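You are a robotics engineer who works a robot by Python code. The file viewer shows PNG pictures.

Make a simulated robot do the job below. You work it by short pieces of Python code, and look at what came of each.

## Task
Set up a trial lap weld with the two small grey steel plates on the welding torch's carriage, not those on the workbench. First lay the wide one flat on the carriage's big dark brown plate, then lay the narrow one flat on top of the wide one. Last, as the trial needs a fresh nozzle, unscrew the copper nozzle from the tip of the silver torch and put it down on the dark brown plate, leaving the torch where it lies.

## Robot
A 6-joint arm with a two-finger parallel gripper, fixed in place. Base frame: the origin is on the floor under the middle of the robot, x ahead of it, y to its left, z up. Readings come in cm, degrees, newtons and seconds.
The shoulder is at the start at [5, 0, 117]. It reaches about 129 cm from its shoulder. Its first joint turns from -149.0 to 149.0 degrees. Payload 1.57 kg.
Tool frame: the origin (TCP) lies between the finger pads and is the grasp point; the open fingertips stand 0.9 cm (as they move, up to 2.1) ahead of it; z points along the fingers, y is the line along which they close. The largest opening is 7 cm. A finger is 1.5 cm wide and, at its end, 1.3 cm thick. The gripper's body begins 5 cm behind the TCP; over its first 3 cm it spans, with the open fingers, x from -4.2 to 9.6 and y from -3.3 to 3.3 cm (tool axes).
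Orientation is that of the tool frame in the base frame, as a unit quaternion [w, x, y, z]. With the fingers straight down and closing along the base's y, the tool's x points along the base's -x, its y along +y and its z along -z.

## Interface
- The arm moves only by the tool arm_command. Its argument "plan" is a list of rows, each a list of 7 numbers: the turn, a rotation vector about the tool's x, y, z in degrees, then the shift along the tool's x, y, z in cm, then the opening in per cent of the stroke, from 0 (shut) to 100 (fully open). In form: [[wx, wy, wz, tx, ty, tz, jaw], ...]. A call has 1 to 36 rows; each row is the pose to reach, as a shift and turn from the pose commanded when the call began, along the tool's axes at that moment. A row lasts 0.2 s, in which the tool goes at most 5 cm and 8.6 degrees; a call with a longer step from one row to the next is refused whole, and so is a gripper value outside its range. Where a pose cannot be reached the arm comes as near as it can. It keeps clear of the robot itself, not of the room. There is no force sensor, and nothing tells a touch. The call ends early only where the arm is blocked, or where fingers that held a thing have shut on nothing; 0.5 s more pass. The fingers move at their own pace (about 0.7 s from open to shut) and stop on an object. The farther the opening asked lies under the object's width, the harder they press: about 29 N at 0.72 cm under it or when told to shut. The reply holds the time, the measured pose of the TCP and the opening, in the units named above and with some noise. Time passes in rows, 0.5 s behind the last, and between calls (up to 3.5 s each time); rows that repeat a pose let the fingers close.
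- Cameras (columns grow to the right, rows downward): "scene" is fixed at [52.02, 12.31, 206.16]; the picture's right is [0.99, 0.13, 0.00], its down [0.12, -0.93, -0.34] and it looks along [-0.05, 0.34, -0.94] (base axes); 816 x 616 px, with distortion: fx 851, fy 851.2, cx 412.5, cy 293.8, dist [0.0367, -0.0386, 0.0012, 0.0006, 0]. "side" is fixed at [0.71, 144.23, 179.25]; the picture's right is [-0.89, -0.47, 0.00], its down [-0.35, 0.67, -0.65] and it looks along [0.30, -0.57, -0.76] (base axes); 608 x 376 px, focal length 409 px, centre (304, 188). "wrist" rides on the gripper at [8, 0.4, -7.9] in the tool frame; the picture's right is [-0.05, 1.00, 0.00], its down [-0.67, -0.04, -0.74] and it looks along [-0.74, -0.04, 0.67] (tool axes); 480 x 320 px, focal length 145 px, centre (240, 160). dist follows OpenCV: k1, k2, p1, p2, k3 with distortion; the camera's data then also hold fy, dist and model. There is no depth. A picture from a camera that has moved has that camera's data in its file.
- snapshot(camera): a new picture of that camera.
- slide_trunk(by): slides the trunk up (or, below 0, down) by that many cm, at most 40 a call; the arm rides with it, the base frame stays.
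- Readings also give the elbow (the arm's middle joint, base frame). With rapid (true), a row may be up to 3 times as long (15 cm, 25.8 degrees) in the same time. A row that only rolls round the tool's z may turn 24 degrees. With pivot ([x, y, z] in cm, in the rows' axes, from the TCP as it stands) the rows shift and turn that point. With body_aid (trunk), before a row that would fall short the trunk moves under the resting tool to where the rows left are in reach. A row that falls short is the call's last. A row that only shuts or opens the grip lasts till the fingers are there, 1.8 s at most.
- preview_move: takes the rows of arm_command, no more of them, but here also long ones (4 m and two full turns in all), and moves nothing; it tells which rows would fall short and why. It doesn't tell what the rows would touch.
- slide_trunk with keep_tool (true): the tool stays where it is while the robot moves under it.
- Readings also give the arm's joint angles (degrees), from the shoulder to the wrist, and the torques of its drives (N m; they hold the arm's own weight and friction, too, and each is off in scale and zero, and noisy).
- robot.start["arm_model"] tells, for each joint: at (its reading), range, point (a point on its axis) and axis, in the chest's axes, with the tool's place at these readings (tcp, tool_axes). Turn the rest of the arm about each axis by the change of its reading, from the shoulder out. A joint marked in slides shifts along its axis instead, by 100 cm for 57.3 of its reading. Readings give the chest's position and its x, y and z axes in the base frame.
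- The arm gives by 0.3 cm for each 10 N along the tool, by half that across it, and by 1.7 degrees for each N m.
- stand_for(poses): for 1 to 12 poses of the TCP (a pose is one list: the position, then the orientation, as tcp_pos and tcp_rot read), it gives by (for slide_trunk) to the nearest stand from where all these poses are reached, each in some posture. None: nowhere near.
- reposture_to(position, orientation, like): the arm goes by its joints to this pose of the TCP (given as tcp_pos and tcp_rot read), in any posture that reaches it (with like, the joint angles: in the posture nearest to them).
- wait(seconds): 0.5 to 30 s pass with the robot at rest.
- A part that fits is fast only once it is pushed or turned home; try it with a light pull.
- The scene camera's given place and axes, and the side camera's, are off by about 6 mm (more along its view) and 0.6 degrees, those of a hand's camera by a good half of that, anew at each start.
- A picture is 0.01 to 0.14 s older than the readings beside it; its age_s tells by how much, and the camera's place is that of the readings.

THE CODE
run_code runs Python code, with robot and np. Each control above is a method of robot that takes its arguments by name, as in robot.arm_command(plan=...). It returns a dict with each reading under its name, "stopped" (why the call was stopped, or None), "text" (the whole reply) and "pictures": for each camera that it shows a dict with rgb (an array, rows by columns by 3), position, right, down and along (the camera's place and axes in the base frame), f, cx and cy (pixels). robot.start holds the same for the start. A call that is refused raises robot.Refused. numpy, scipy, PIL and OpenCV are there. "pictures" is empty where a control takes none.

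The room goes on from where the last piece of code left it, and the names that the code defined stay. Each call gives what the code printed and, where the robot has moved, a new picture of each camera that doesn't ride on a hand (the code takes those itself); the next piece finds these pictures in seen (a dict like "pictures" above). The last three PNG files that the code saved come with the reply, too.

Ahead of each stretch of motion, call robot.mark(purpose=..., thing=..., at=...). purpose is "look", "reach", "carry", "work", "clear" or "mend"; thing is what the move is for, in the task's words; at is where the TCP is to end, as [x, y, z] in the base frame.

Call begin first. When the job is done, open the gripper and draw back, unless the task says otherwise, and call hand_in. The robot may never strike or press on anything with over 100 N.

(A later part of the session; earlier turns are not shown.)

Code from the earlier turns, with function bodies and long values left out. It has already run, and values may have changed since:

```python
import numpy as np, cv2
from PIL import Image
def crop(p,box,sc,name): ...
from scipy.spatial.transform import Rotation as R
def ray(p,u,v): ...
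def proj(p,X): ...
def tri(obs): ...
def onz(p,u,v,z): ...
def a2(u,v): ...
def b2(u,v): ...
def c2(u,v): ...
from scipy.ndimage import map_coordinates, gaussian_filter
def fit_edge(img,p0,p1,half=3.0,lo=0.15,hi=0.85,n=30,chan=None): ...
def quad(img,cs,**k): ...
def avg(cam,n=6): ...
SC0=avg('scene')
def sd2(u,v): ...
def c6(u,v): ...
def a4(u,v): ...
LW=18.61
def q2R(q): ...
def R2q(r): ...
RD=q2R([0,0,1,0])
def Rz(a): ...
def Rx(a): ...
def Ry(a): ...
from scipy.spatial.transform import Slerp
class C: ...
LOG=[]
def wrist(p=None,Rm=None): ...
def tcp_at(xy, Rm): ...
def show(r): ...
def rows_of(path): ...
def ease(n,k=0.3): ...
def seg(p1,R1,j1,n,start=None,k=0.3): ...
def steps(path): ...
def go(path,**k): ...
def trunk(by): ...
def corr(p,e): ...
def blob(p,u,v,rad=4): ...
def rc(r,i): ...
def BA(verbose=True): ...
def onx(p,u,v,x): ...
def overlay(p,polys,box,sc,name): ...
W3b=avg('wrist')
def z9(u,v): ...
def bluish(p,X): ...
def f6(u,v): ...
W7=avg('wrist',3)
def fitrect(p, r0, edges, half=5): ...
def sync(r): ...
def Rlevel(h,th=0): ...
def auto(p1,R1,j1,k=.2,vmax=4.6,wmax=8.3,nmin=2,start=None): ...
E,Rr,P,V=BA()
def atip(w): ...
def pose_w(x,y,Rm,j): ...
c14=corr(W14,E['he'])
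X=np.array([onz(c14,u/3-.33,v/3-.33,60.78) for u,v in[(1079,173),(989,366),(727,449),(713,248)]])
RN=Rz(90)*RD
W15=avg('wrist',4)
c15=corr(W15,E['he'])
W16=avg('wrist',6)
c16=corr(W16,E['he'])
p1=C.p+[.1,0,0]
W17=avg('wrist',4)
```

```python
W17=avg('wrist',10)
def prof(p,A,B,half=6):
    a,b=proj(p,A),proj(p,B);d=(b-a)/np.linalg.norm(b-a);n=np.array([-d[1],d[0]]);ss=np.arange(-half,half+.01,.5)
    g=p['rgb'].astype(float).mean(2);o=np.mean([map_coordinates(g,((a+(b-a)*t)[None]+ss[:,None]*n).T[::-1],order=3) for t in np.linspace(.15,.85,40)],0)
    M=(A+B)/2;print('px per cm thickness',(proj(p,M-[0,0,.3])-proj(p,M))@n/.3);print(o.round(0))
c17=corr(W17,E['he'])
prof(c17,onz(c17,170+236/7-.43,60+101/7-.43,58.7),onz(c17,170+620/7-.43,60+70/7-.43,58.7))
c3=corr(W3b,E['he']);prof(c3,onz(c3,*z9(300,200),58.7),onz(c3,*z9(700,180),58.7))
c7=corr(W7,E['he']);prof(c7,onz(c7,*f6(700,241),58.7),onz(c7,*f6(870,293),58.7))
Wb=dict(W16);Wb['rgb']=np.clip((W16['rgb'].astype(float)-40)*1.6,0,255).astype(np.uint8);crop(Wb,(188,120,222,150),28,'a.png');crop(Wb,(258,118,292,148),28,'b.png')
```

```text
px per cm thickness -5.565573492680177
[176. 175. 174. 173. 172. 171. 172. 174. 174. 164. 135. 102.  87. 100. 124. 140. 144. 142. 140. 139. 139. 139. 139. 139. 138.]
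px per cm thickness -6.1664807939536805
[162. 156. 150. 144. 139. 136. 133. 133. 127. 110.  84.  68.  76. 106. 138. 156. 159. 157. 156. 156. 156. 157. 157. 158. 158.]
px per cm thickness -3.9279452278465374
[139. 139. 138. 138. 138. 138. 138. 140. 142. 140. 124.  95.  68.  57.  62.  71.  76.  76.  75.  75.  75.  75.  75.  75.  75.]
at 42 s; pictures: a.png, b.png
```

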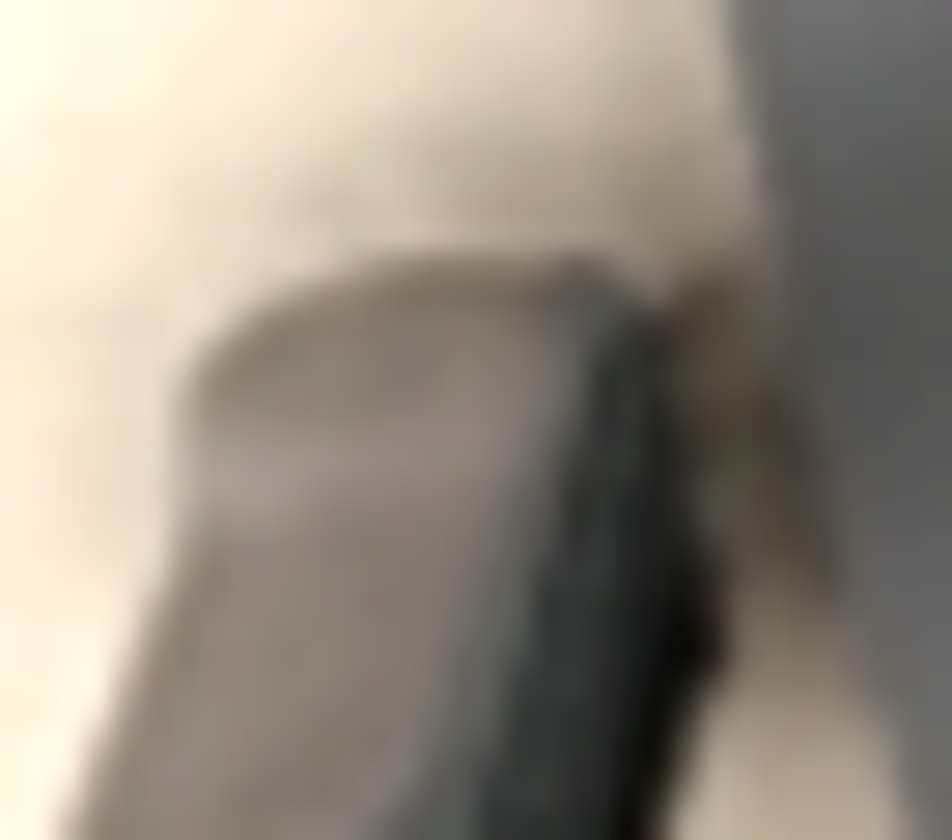

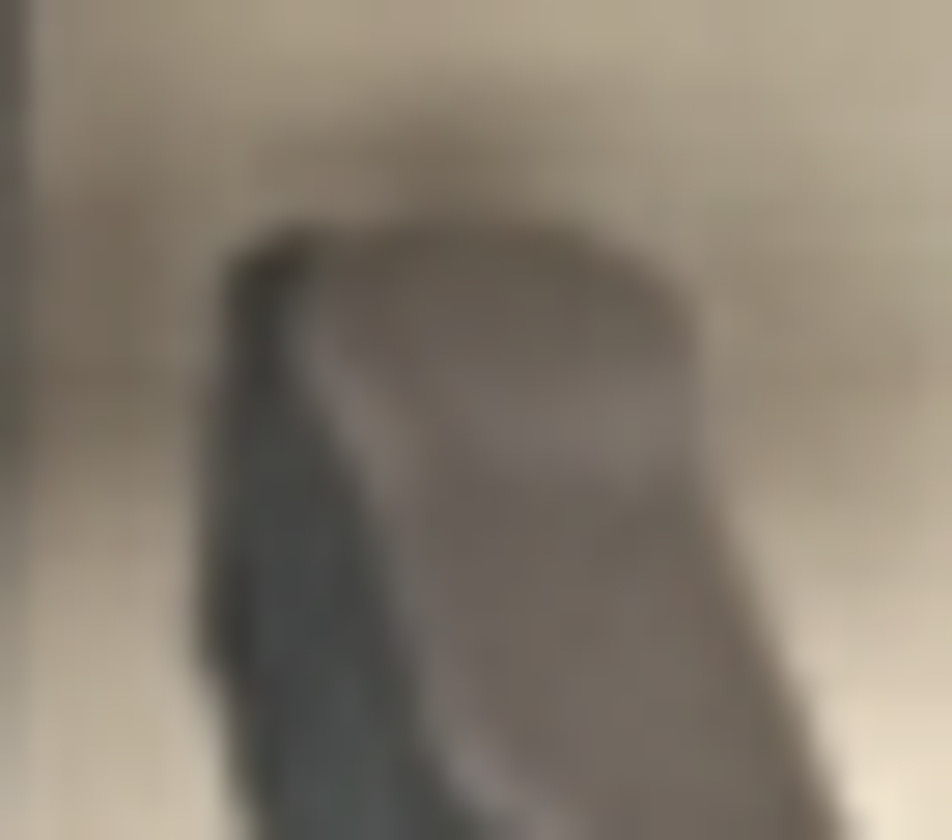

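```python
robot.mark(purpose='mend',thing='narrow steel plate',at=[58.05,40.7,59.85])
def trunk(by):
    r=robot.slide_trunk(by=float(by));C.p=C.p+[0,0,by];show(r)
    if r['stopped']:
        sync(r);raise RuntimeError(r['stopped'])
    return r
r=trunk(0.5)
r=go([(C.p+[.05,0,0],C.R,63)])
r=trunk(-0.82)
W18=avg('wrist',4);crop(W18,(170,60,310,190),7,'a.png')
```

```text
t 43.0 stopped the held thing left the tool; the commanded pose is now the measured one tcp [58.15, 40.64, 60.4] err [ 0.   -0.28 -0.28] rot err [ 0.16 -0.16 -0.16] w 2.64
   q [-37.4, 0.0, 5.6, 5.1, 0.1, -89.8, -52.4] tau [-0.18, 0.02, 0.39, 0.52, 0.0, 0.09, 0.01] chest [0.02, 0.04, 78.98]
Traceback (most recent call last):
  File "code28", line 8, in <module>
    r=trunk(0.5)
  File "code28", line 6, in trunk
    sync(r);raise RuntimeError(r['stopped'])
            ^^^^^^^^^^^^^^^^^^^^^^^^^^^^^^^^
RuntimeError: the held thing left the tool; the commanded pose is now the measured one
at 43 s; pictures: scene, side
```

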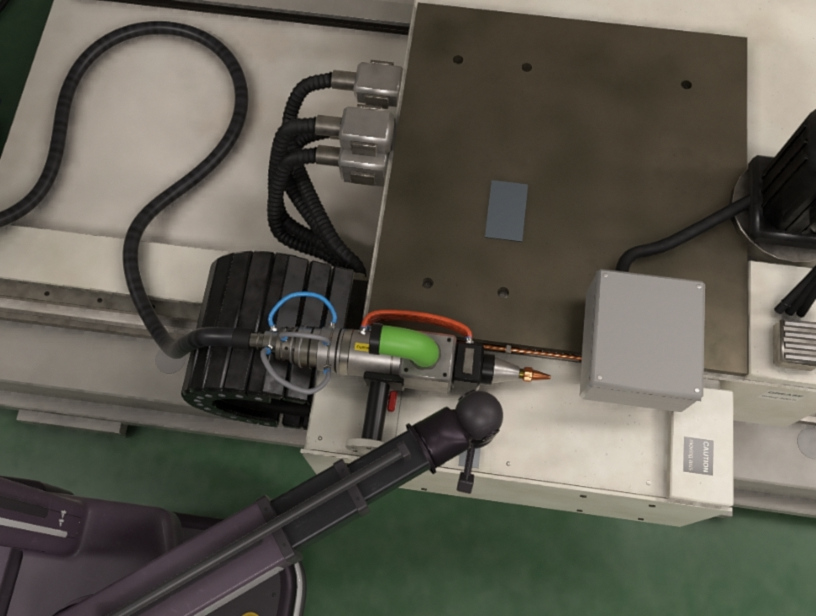

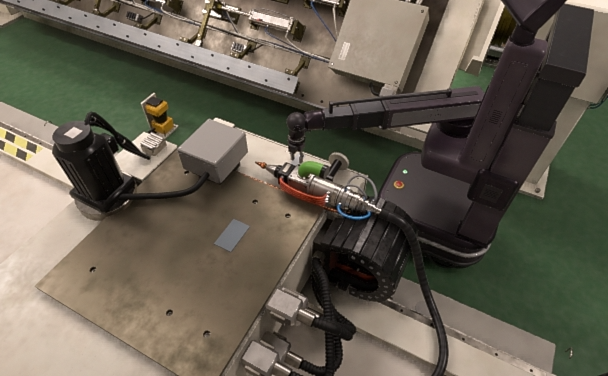

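```python
robot.mark(purpose='mend',thing='narrow steel plate',at=[58.05,40.7,59.8])
r=go([(C.p.copy(),C.R,63)])
r=trunk(-0.6)
W18=avg('wrist',4);crop(W18,(170,60,310,190),7,'a.png')
```

```text
t 43.5 stopped None tcp [58.15, 40.64, 60.41] err [0.   0.   0.01] rot err [0. 0. 0.] w 4.45
   q [-37.4, 0.0, 5.6, 5.1, 0.1, -89.8, -52.4] tau [-0.09, 0.02, -0.05, -0.09, -0.01, -0.03, 0.0] chest [0.02, 0.04, 78.99]
t 44.1 stopped None tcp [58.12, 40.66, 59.88] err [-0.03  0.02  0.08] rot err [0. 0. 0.] w 4.45
   q [-37.4, 0.0, 5.6, 5.1, 0.1, -89.8, -52.4] tau [0.09, 0.04, -0.12, -0.16, -0.03, -0.02, 0.0] chest [0.08, 0.03, 78.42]
at 44 s; pictures: scene, side, a.png
```

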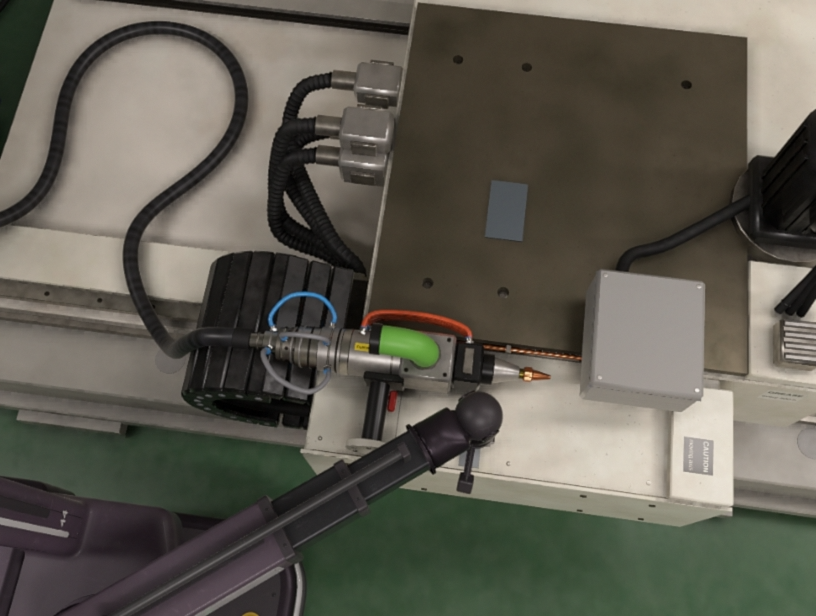

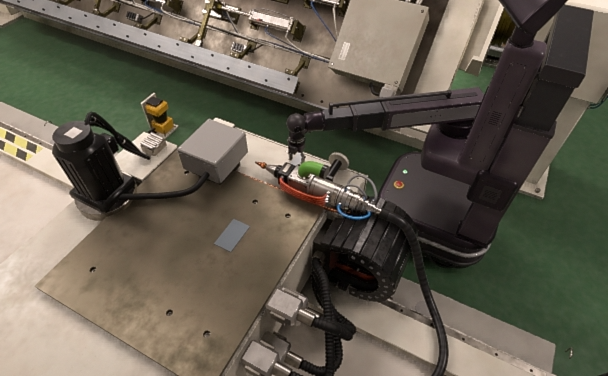

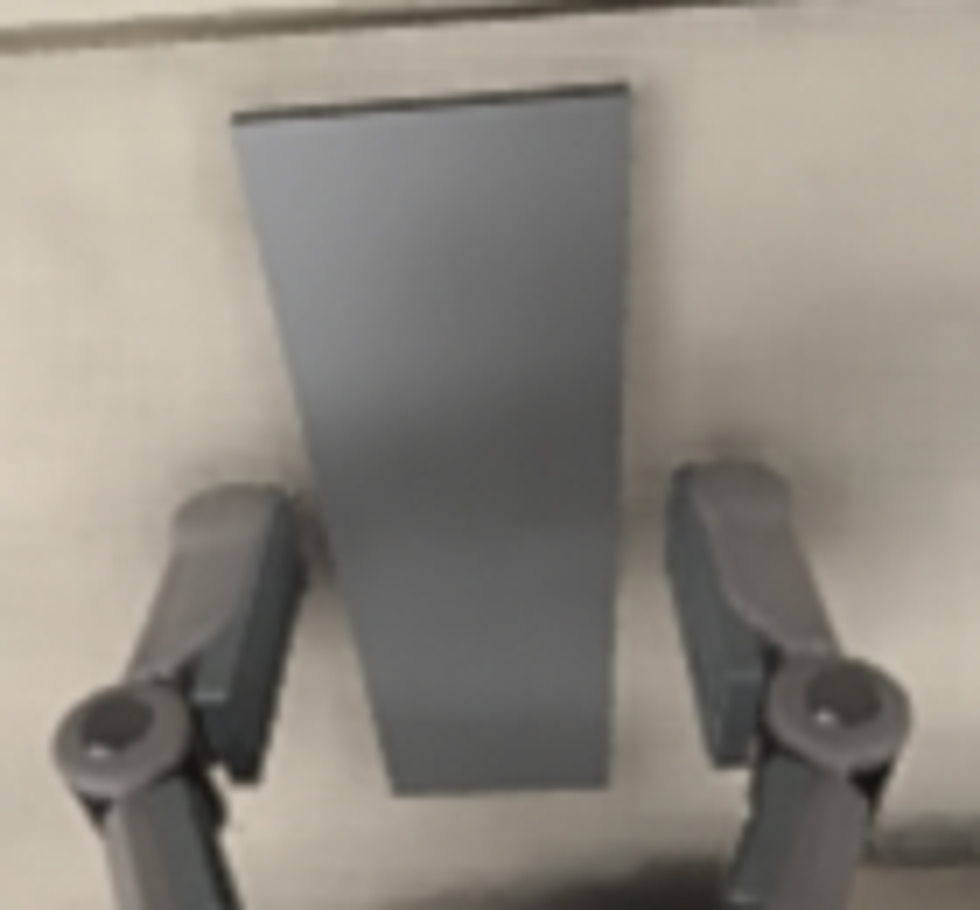

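```python
robot.mark(purpose='mend',thing='narrow steel plate',at=[58.15,40.65,59.75])
r=trunk(-0.13)
r=go([(C.p+[.05,0,0],C.R,54),(C.p+[.05,0,0],C.R,42)])
W19=avg('wrist',4);crop(W19,(170,60,310,190),7,'a.png')
```

```text
t 44.6 stopped None tcp [58.07, 40.62, 59.75] err [-0.08 -0.02  0.08] rot err [0. 0. 0.] w 4.45
   q [-37.4, 0.0, 5.6, 5.1, 0.1, -89.8, -52.4] tau [0.27, 0.05, 0.0, 0.1, 0.11, -0.15, -0.02] chest [0.01, 0.13, 78.45]
t 45.9 stopped None tcp [58.0, 40.69, 59.98] err [-0.2   0.05  0.31] rot err [0.   0.16 0.  ] w 3.51
   q [-37.4, 0.0, 5.7, 5.2, 0.2, -90.0, -52.4] tau [0.57, 0.03, -1.07, -1.39, -0.26, -0.54, -0.02] chest [-0.21, -0.16, 78.33]
at 46 s; pictures: scene, side, a.png
```

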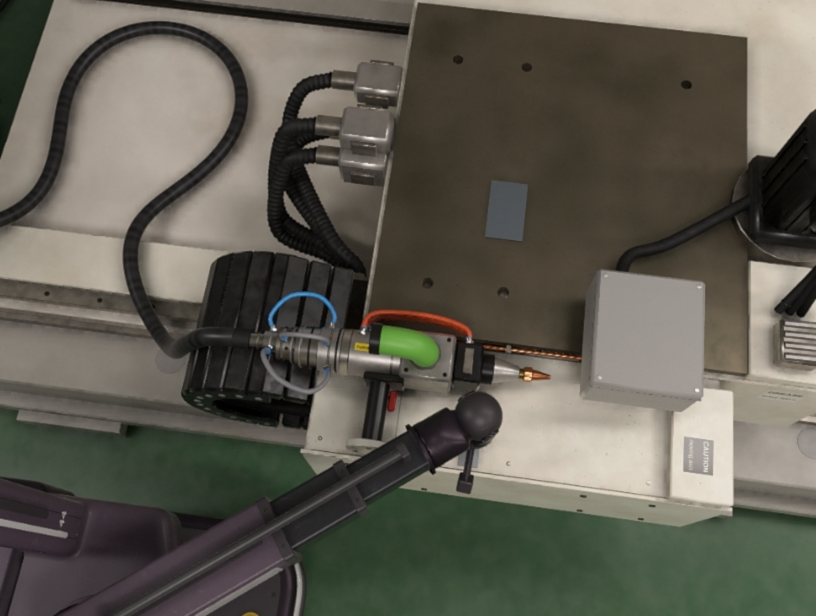

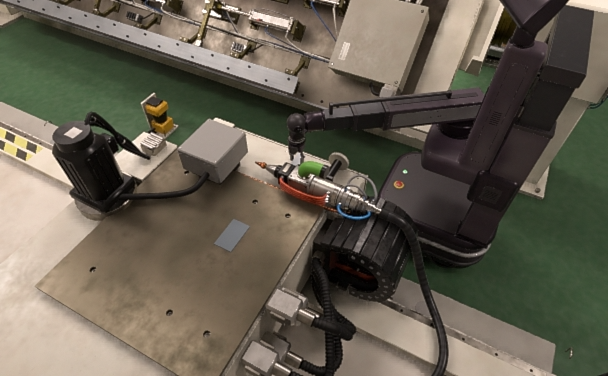

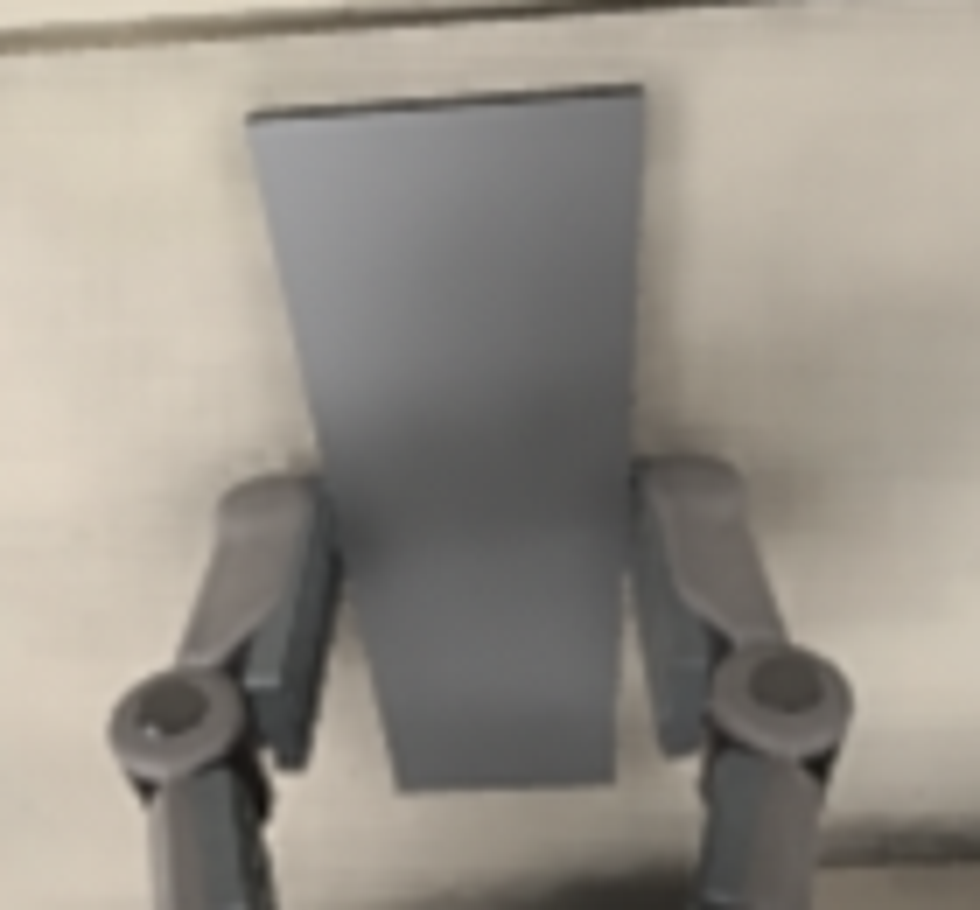

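```python
SC19=avg('scene',4);cs_=corr(SC19,E['sc'])
q=quad(SC19['rgb'],[proj(cs_,rc([59.7,84.3,60.78,90,11.9,7],i)) for i in range(4)],half=3,chan=[-1,0,1.5]);X=np.array([onz(cs_,*a,60.78) for a in q]);print(X,X.mean(0))
robot.mark(purpose='carry',thing='narrow steel plate',at=[59.7,84.3,62.2])
r=trunk(1.5)
W20=avg('wrist',4);crop(W20,(170,60,310,190),7,'a.png')
q19=quad(W19['rgb'],np.array([(615,785),(398,795),(247,118),(645,88)])/7+[169.57,59.57],half=3,lo=.1,hi=.9)
q20=quad(W20['rgb'],q19,half=3,lo=.1,hi=.9);print(q20-q19)
```

```text
[[56.5  90.04 60.78]
 [63.5  90.06 60.78]
 [63.4  78.14 60.78]
 [56.43 78.08 60.78]] [59.96 84.08 60.78]
t 46.6 stopped None tcp [58.11, 40.66, 61.4] err [-0.09  0.02  0.23] rot err [0.   0.16 0.  ] w 3.51
   q [-37.4, 0.0, 5.6, 5.2, 0.1, -89.9, -52.5] tau [-0.4, 0.02, -0.04, -0.11, -0.01, 0.03, 0.03] chest [-0.13, -0.01, 79.97]
[[-0.69  1.47]
 [-0.46 -0.66]
 [ 0.26  1.4 ]
 [ 0.51  0.8 ]]
at 47 s; pictures: scene, side, a.png
```

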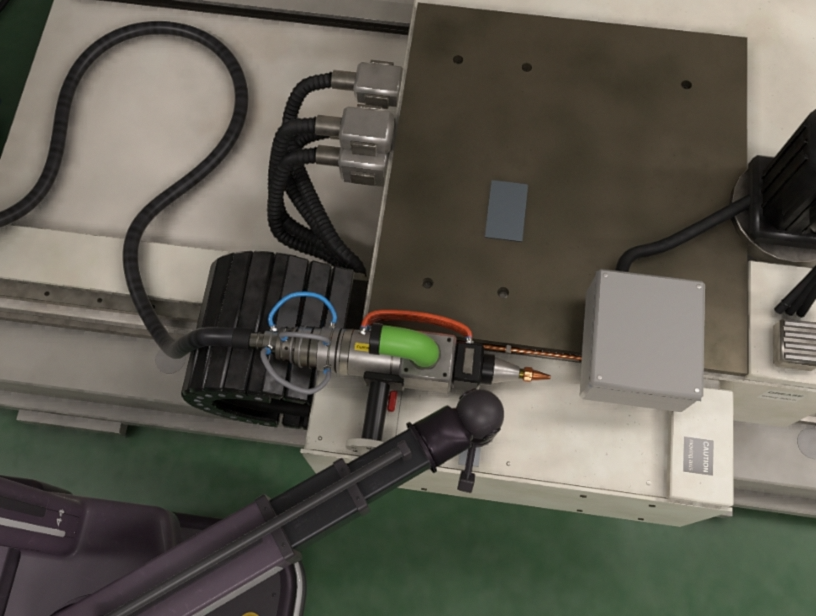

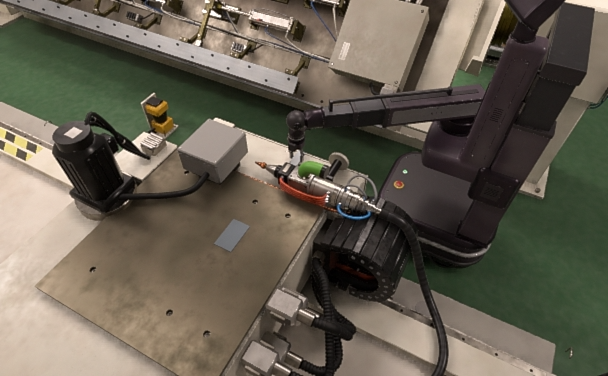

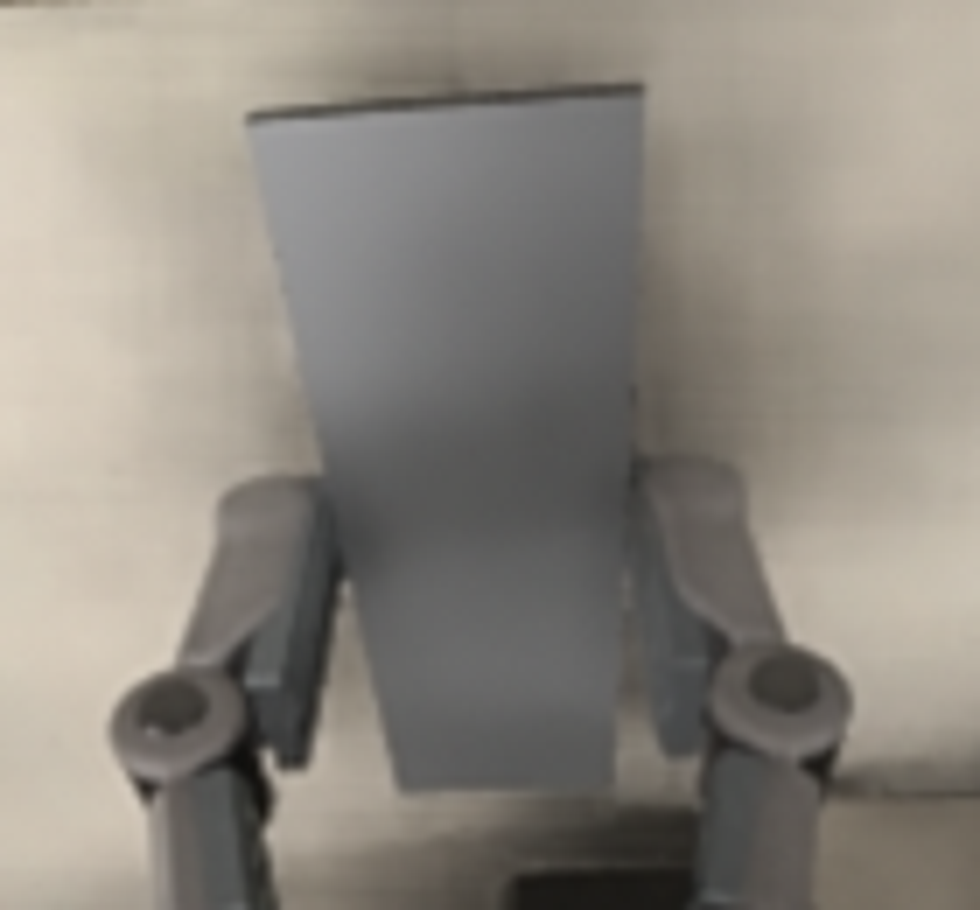

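```python
def zsync(r):C.p[2]=((r['chest position'][2]+LW*C.R.apply([0,0,1])[2])+r['tcp_pos'][2])/2
zsync(r)
robot.mark(purpose='carry',thing='narrow steel plate',at=[59.85,84.2,62.2])
r=trunk(9.3);zsync(r)
assert r['gripper_width']>3.3
r=go(auto(tcp_at([59.9,84.25],RN),RN,42,k=.3,vmax=4.5))
W21=avg('wrist',4);c21=corr(W21,E['he'])
overlay(c21,[[rc([59.85,84.2,60.78,90,11.9,7],i) for i in range(4)]],(120,0,360,220),5,'a.png')
```

```text
t 48.2 stopped None tcp [58.07, 40.74, 70.57] err [-0.13  0.1  -0.11] rot err [0.   0.16 0.  ] w 3.51
   q [-37.4, 0.0, 5.6, 5.2, 0.1, -89.9, -52.4] tau [-0.13, 0.06, 0.02, 0.11, -0.03, -0.03, 0.0] chest [0.05, -0.14, 89.21]
t 50.1 stopped None tcp [58.66, 60.22, 70.59] err [ -1.24 -24.03   0.01] rot err [ 0.24  0.08 -0.16] w 3.51
   q [-48.3, 0.0, 9.6, 9.1, 0.1, -89.9, -41.6] tau [-0.05, 0.02, -0.02, 0.02, 0.09, 0.1, -0.04] chest [0.04, -0.14, 89.21]
at 50 s; pictures: scene, side, a.png
```

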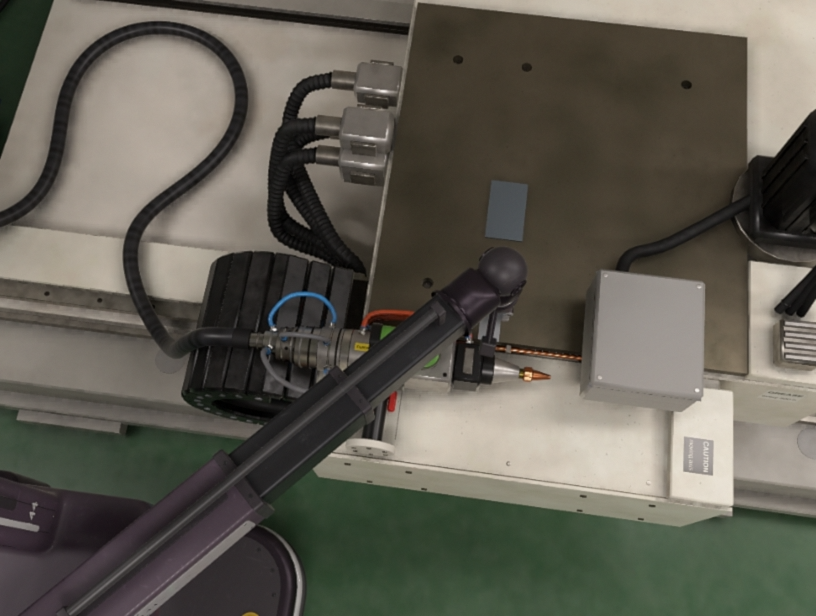

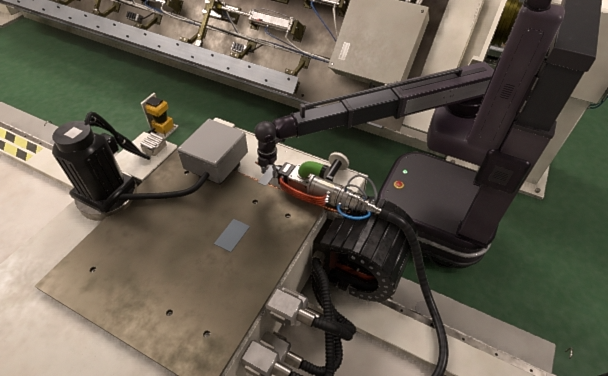

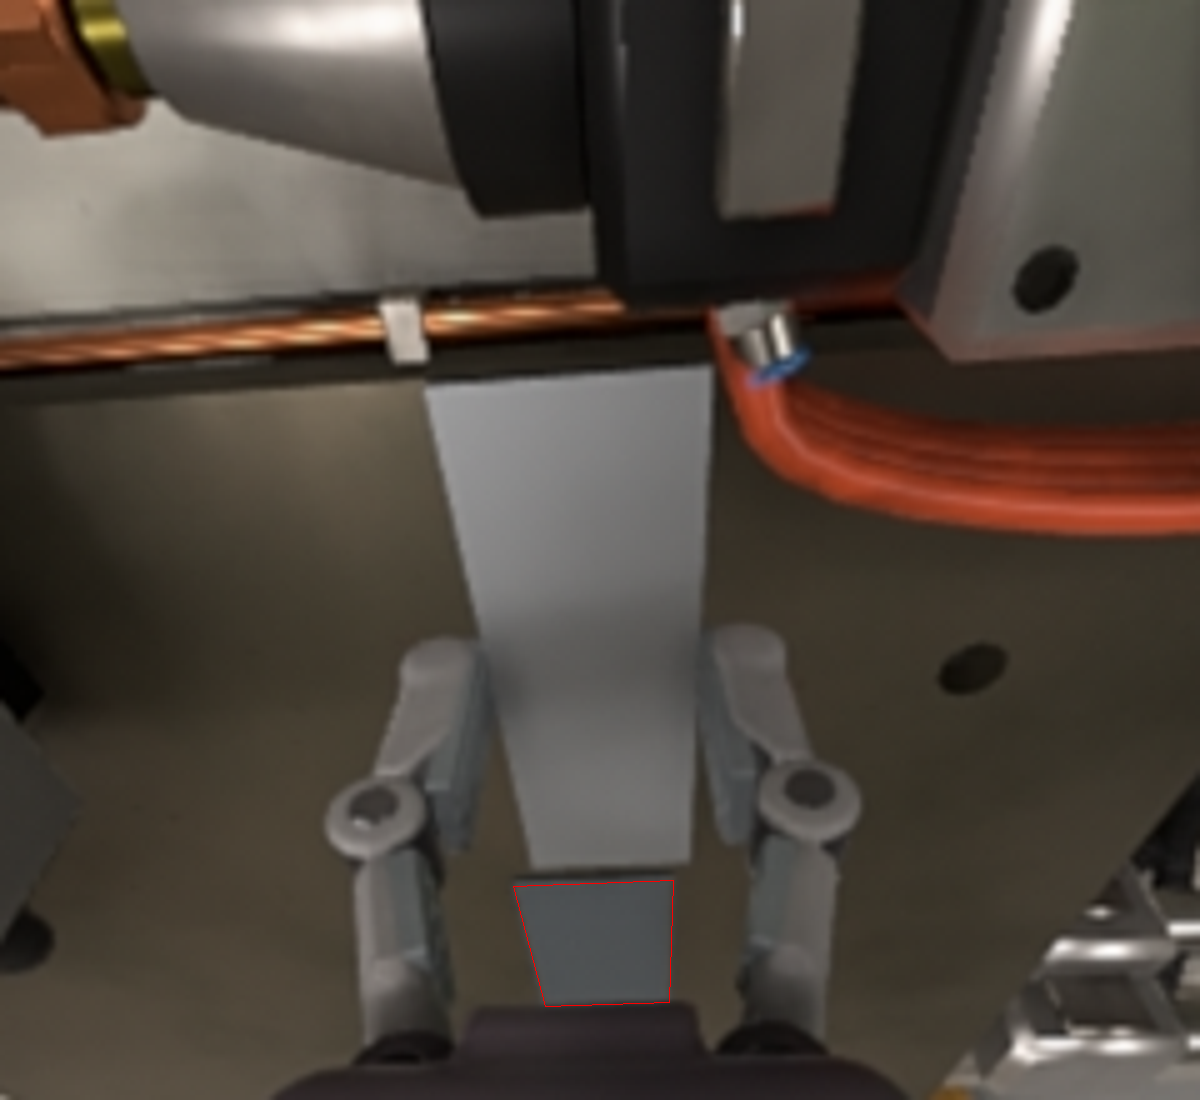

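```python
print(r['text'])
crop(W21,(0,0,480,320),3,'a.png')
```

```text
t: 50.1
tcp_pos: [58.66, 60.22, 70.59]
tcp_rot: [0.001, -0.706, 0.708, 0.002]
gripper_width: 3.51
joint angles: [-48.3, 0.0, 9.6, 9.1, 0.1, -89.9, -41.6]
joint torques: [-0.05, 0.02, -0.02, 0.02, 0.09, 0.1, -0.04]
elbow: [51.83, 52.96, 89.13]
out of reach, approached as far as the arm can: row 7 (row 7: the arm can't take that pose from this posture; short by 2.3 cm and 0.0 degrees)
joints allow a turn about the tool's z of: [210.0, -130.0]
trunk travel left (down, up): [-38.7, 58.3]
chest position: [0.04, -0.14, 89.21]
chest axes: [[1.0, 0.0, 0.0001], [0.0, 1.0, -0.0002], [-0.0001, 0.0002, 1.0]]
at 50 s; pictures: a.png
```

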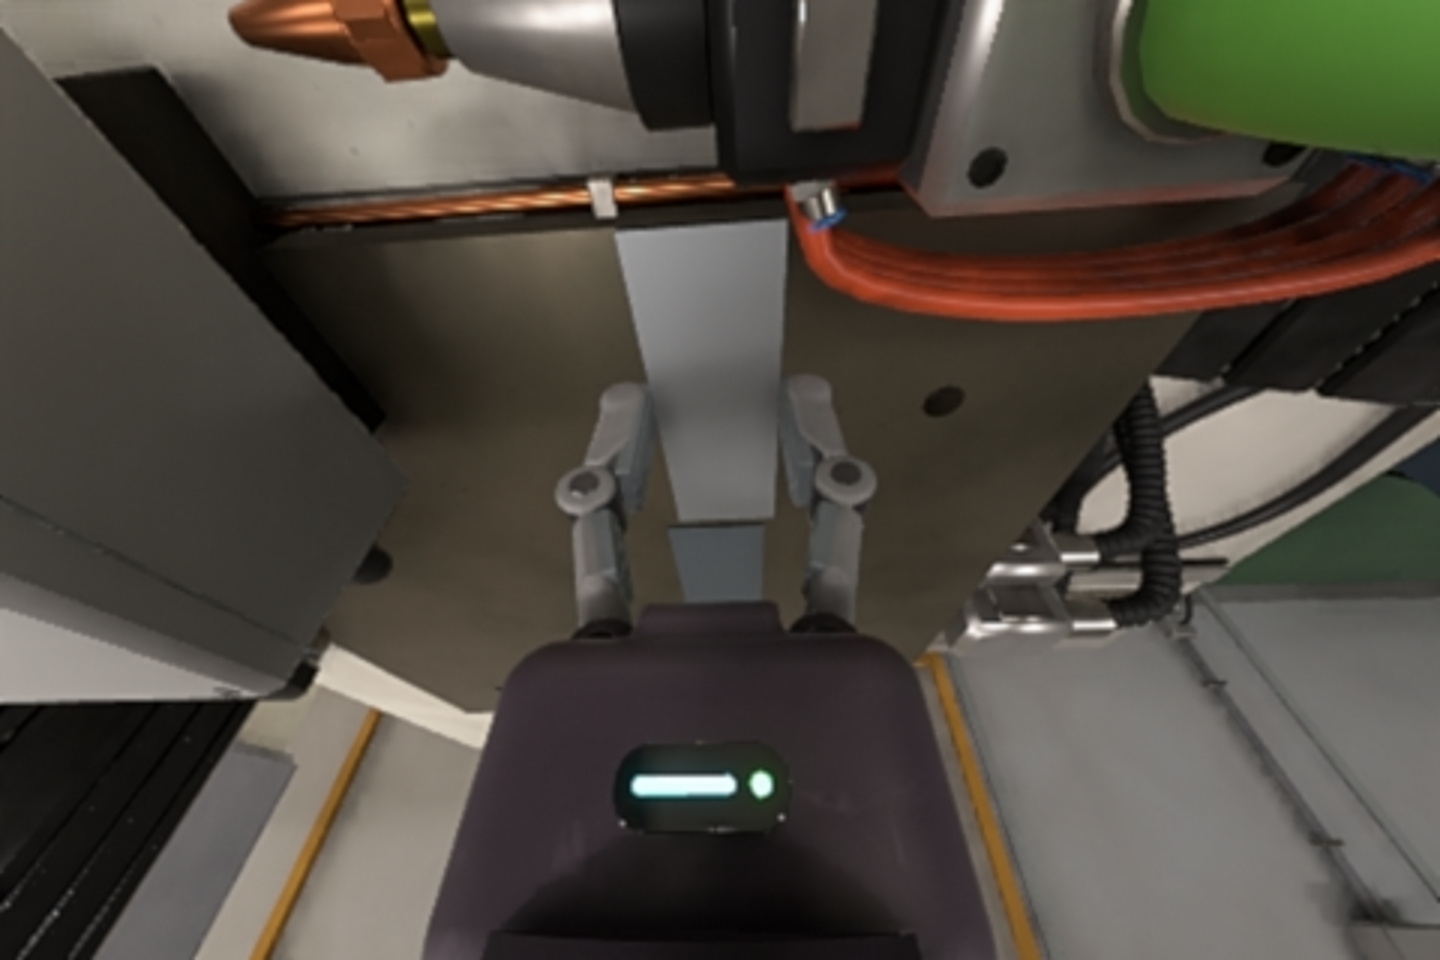

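```python
import re,time
def bad_rows(rows):
    t=robot.preview_move(plan=rows)['text']
    if 'would fall short' not in t:return []
    return [int(a) for a in re.search(r'row ([\d, ]+)',t).group(1).replace(' ','').split(',') if a]
def plane_at(tx,ty,rv=(0,0,0),z0=0.,step=.03):
    lim=[]
    for sg in(1,-1):
        zs=z0+sg*step*np.arange(0,24);b=bad_rows([[*rv,tx,ty,float(z),C.j] for z in zs]);lim.append(zs[b[0]-1] if b else np.nan)
    return lim
t0=time.time()
for tx,ty in[(0,0),(-10,0),(-24,0),(10,0),(0,15),(0,-15)]:print(tx,ty,plane_at(tx,ty))
print(time.time()-t0)
```

```text
0 0 [np.float64(0.12), np.float64(-0.54)]
-10 0 [np.float64(0.12), np.float64(-0.51)]
-24 0 [np.float64(0.0), np.float64(0.0)]
10 0 [np.float64(0.09), np.float64(-0.57)]
0 15 [np.float64(0.06), np.float64(-0.54)]
0 -15 [np.float64(0.06), np.float64(-0.54)]
2.3572380542755127
at 50 s; pictures: scene, side
```

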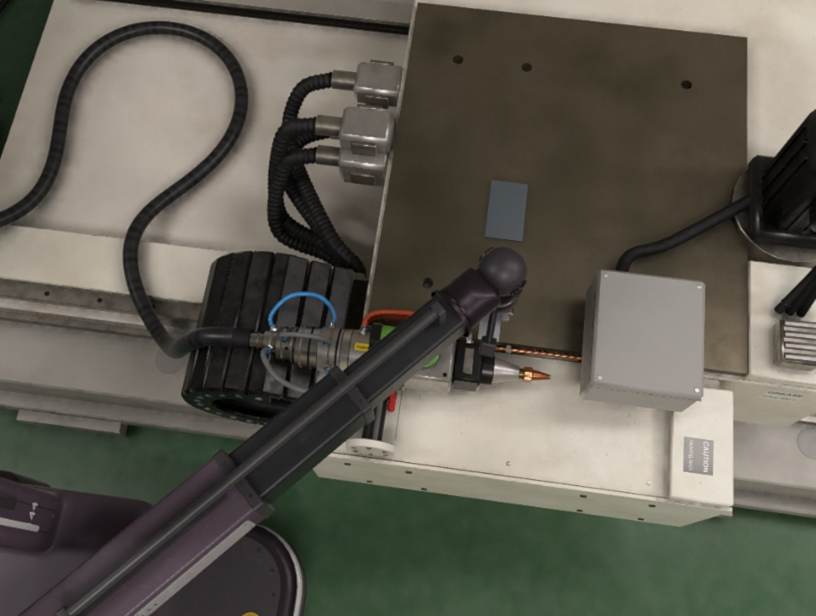

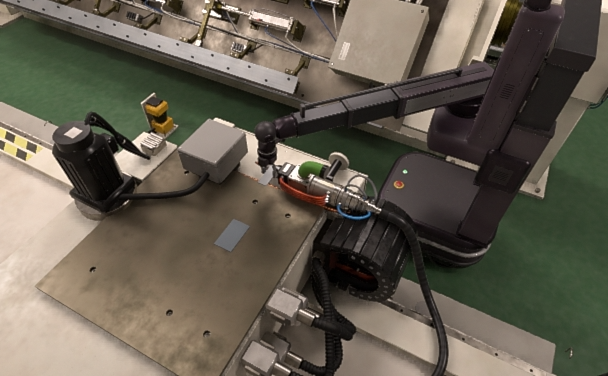

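```python
print(robot.preview_move(plan=[[0,0,0,-24,0,0,42]])['text'])
print(robot.preview_move(plan=[[0,0,0,-d,0,-.21,42] for d in(1,4,8,12,16,20,24,28)])['text'])
print(plane_at(-24,0,z0=-.2),plane_at(15,0,z0=-.2))
```

```text
would fall short: row 1 (row 1: the arm can't take that pose from this posture; short by 2.5 cm and 0.0 degrees; no clear posture reaches the last pose from here; with body_aid the robot looks for a place from which the rows are in reach)
every row is in reach
[np.float64(0.15999999999999998), np.float64(-0.47000000000000003)] [np.float64(0.009999999999999981), np.float64(-0.56)]
at 50 s; pictures: scene, side
```

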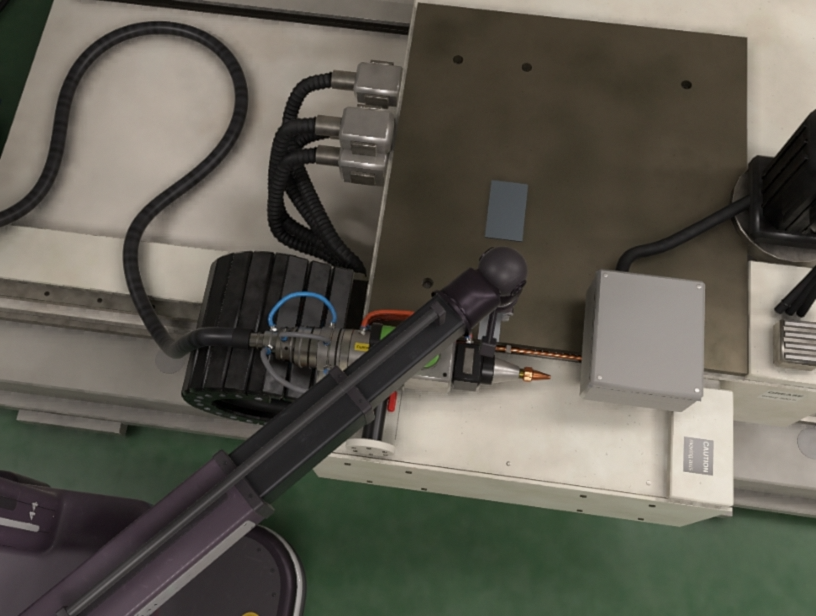

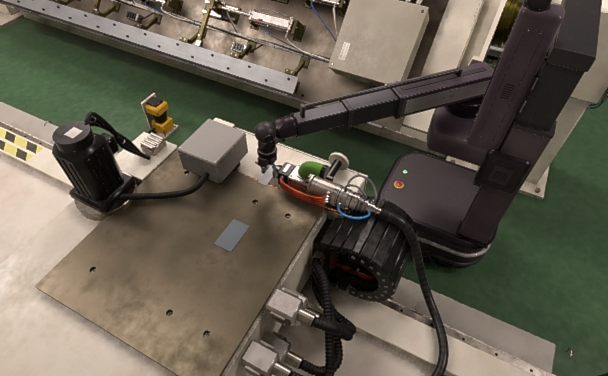

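```python
def vrange(dx,dy,z0=0.,step=.02):
    lim=[];Ri=C.R.inv()
    for sg in(1,-1):
        zs=z0+sg*step*np.arange(0,33)
        rows=[[0,0,0,*Ri.apply([dx*f,dy*f,z0]),C.j] for f in(.33,.66)]+[[0,0,0,*Ri.apply([dx,dy,z]),C.j] for z in zs]
        b=[k-3 for k in bad_rows(rows) if k>2];lim.append(zs[b[0]] if b else np.nan)
    return lim
def calib(r,tilt=True):
    l=vrange(0,0);z0=np.nanmean([l[0]-.31,l[1]+.31]);A=[];b=[]
    if tilt:
        for dx,dy in[(9,0),(-9,0),(0,9),(0,-9)]:
            l=vrange(dx,dy,z0);A.append([1,dx,dy]);b.append(np.mean(l))
        a=np.linalg.lstsq(np.array(A,float),np.array(b),rcond=None)[0]
        print('plane',z0,np.array(b),'tilt deg',np.degrees(a[1:]))
        C.R=R.from_rotvec([-a[2],a[1],0])*C.R
    else:print('plane',z0,l)
    C.zw=(r['chest position'][2]+r['tcp_pos'][2]-LW*q2R(r['tcp_rot']).apply([0,0,1])[2])/2
    C.p[2]=C.zw-z0+LW*C.R.apply([0,0,1])[2]
def tcp_at(xy,Rm):return np.array([xy[0],xy[1],C.zw+LW*Rm.apply([0,0,1])[2]])
def seg(p1,R1,j1,n,start=None,k=0.3):
    p0,R0,j0=start or (C.p,C.R,C.j)
    w0=wrist(p0,R0);w1=wrist(np.array(p1,float),R1);w1[2]=w0[2]=C.zw;sl=Slerp([0,1],R.concatenate([R0,R1]));out=[]
    for t in np.clip(ease(n,k),0,1):
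        Rm=sl(t);out.append((w0+(w1-w0)*t+LW*Rm.apply([0,0,1]),Rm,j0+(j1-j0)*t))
    return out
def go(path,**k):
    rows=rows_of(path);pv=robot.preview_move(plan=rows)['text']
    if 'every row is in reach' not in pv: raise RuntimeError('NOT RUN: '+pv)
    r=robot.arm_command(plan=rows,**k);C.p,C.R,C.j=path[-1][0].copy(),path[-1][1],path[-1][2];show(r)
    if r['stopped'] or 'out of reach' in r['text']: print(r['text']);sync(r);raise RuntimeError('ended early')
    return r
def trunk(by):
    r=robot.slide_trunk(by=float(by));C.p=C.p+[0,0,by];C.zw+=by;show(r)
    if r['stopped']:
        sync(r);raise RuntimeError(r['stopped'])
    return r
sync(r);C.p+=[.08,.12,0];calib(r)
robot.mark(purpose='carry',thing='narrow steel plate',at=[59.85,84.2,62.2])
r=go(auto(tcp_at([59.95,84.3],RN),RN,42,k=.3,vmax=4.3))
W22=avg('wrist',4);c22=corr(W22,E['he'])
overlay(c22,[[rc([59.85,84.2,60.78,90,11.9,7],i) for i in range(4)]],(120,0,360,220),5,'a.png')
```

```text
plane 0.23 [0.19 0.22 0.23 0.19] tilt deg [-0.1   0.13]
t 52.1 stopped None tcp [60.09, 84.1, 70.6] err [ 0.14 -0.2   0.01] rot err [ 0.24  0.08 -0.08] w 3.51
   q [-56.8, 0.0, 15.3, 14.8, 0.1, -89.9, -33.1] tau [-0.03, 0.01, -0.4, -0.31, 0.03, 0.1, 0.02] chest [0.04, -0.13, 89.21]
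at 52 s; pictures: scene, side, a.png
```

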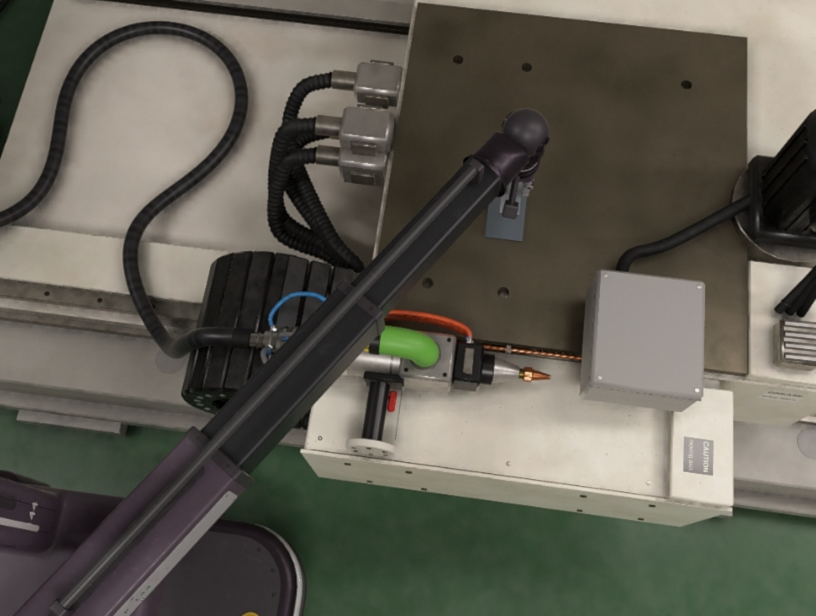

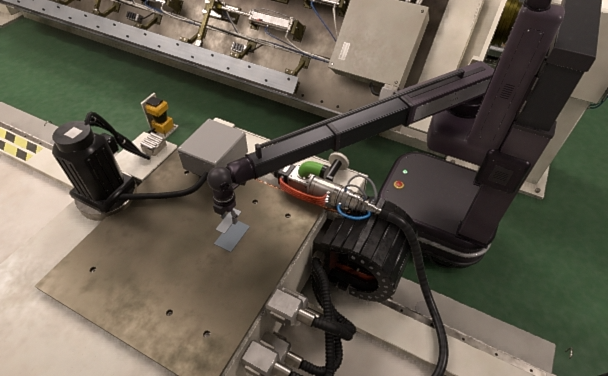

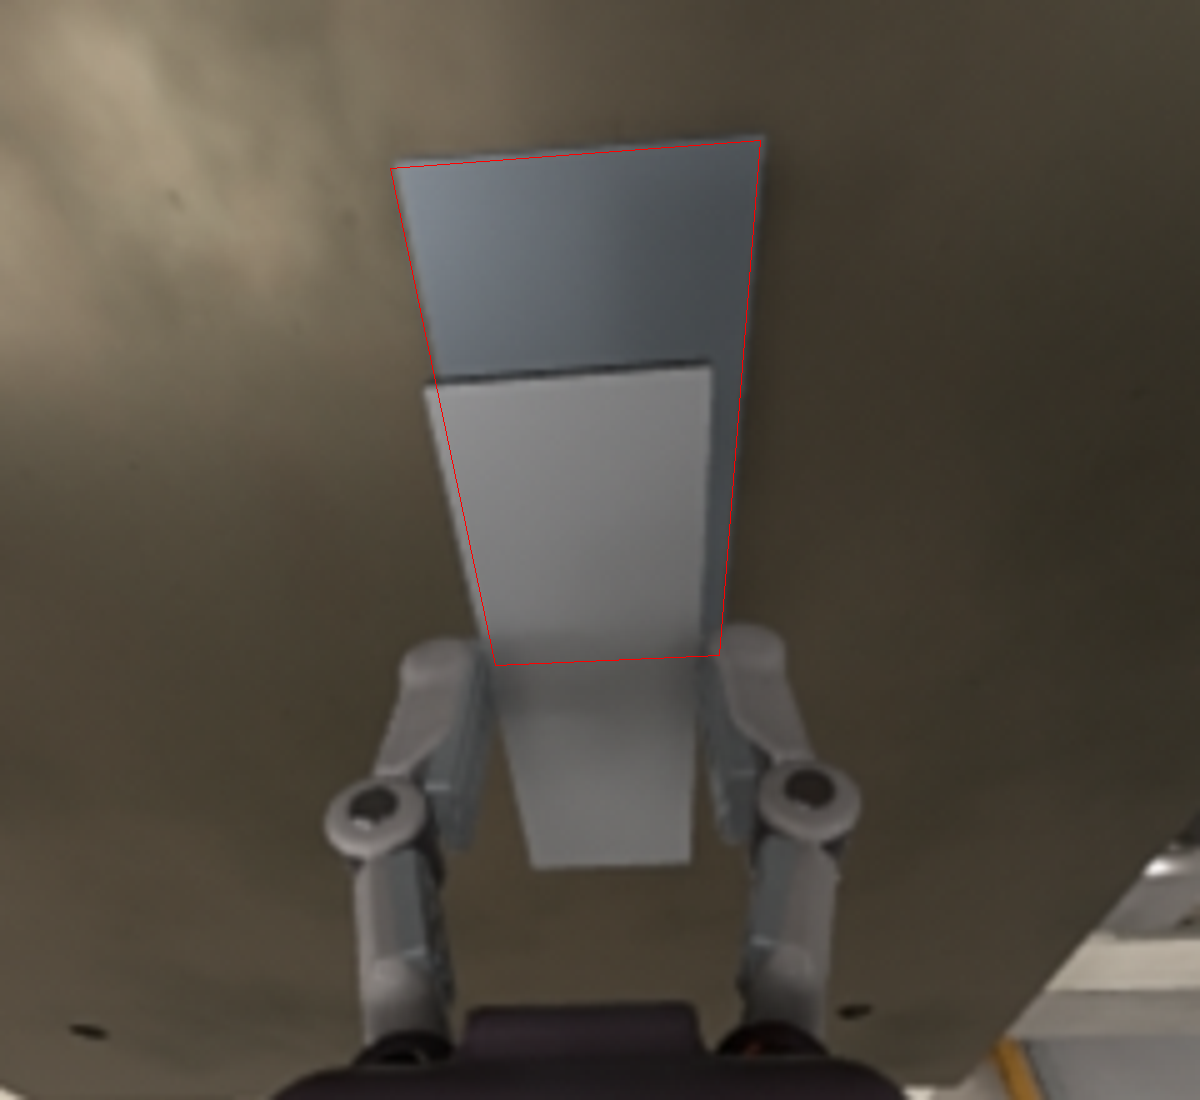

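```python
robot.mark(purpose='carry',thing='narrow steel plate',at=[60.05,84.1,62.2])
r=trunk(62.17-70.6)
W23=avg('wrist',4);c23=corr(W23,E['he'])
overlay(c23,[[rc([59.85,84.1,60.78,90,11.9,7],i) for i in range(4)]],(120,0,360,220),5,'a.png')
```

```text
t 53.8 stopped the arm was blocked; the commanded pose is now the measured one tcp [60.18, 84.18, 62.35] err [ 0.23 -0.12  0.19] rot err [ 0.24  0.08 -0.08] w 3.51
   q [-56.8, 0.0, 15.3, 14.8, 0.1, -89.9, -33.1] tau [0.04, 0.02, 0.3, 0.29, 0.04, 0.02, 0.0] chest [0.05, -0.01, 80.84]
Traceback (most recent call last):
  File "code37", line 3, in <module>
    r=trunk(62.17-70.6)
  File "code36", line 36, in trunk
    sync(r);raise RuntimeError(r['stopped'])
            ^^^^^^^^^^^^^^^^^^^^^^^^^^^^^^^^
RuntimeError: the arm was blocked; the commanded pose is now the measured one
at 54 s; pictures: scene, side
```

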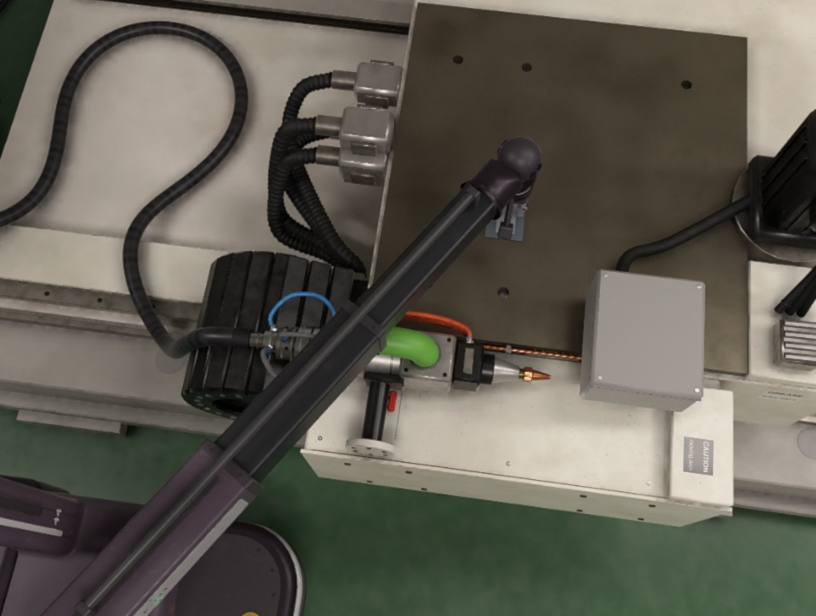

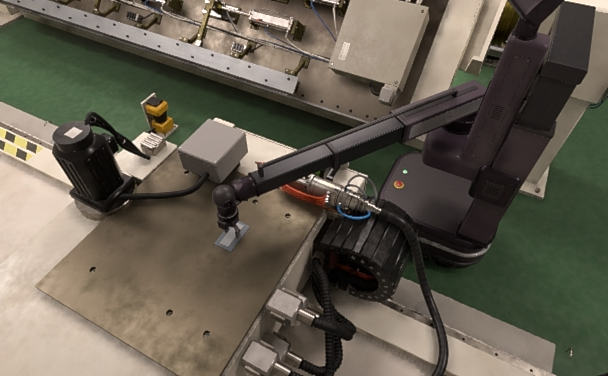

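```python
print(LOG[-1]['text'])
W23=avg('wrist',4);c23=corr(W23,E['he'])
overlay(c23,[[rc([59.85,84.1,60.78,90,11.9,7],i) for i in range(4)]],(120,0,360,220),5,'a.png')
SC23=avg('scene',4)
Image.fromarray(np.vstack([SC0['rgb'][300:470,330:580],SC23['rgb'][300:470,330:580]])).resize((1000,1360),Image.BICUBIC).save('b.png')
```

```text
t: 53.8
tcp_pos: [60.18, 84.18, 62.35]
tcp_rot: [0.001, -0.707, 0.708, 0.002]
gripper_width: 3.51
joint angles: [-56.8, 0.0, 15.3, 14.8, 0.1, -89.9, -33.1]
joint torques: [0.04, 0.02, 0.3, 0.29, 0.04, 0.02, 0.0]
elbow: [54.8, 75.44, 80.89]
trunk travel left (down, up): [-30.3, 66.7]
chest position: [0.05, -0.01, 80.84]
chest axes: [[1.0, 0.0, 0.0002], [0.0, 1.0, 0.0], [-0.0002, 0.0, 1.0]]
stopped: the arm was blocked; the commanded pose is now the measured one
at 54 s; pictures: a.png, b.png
```

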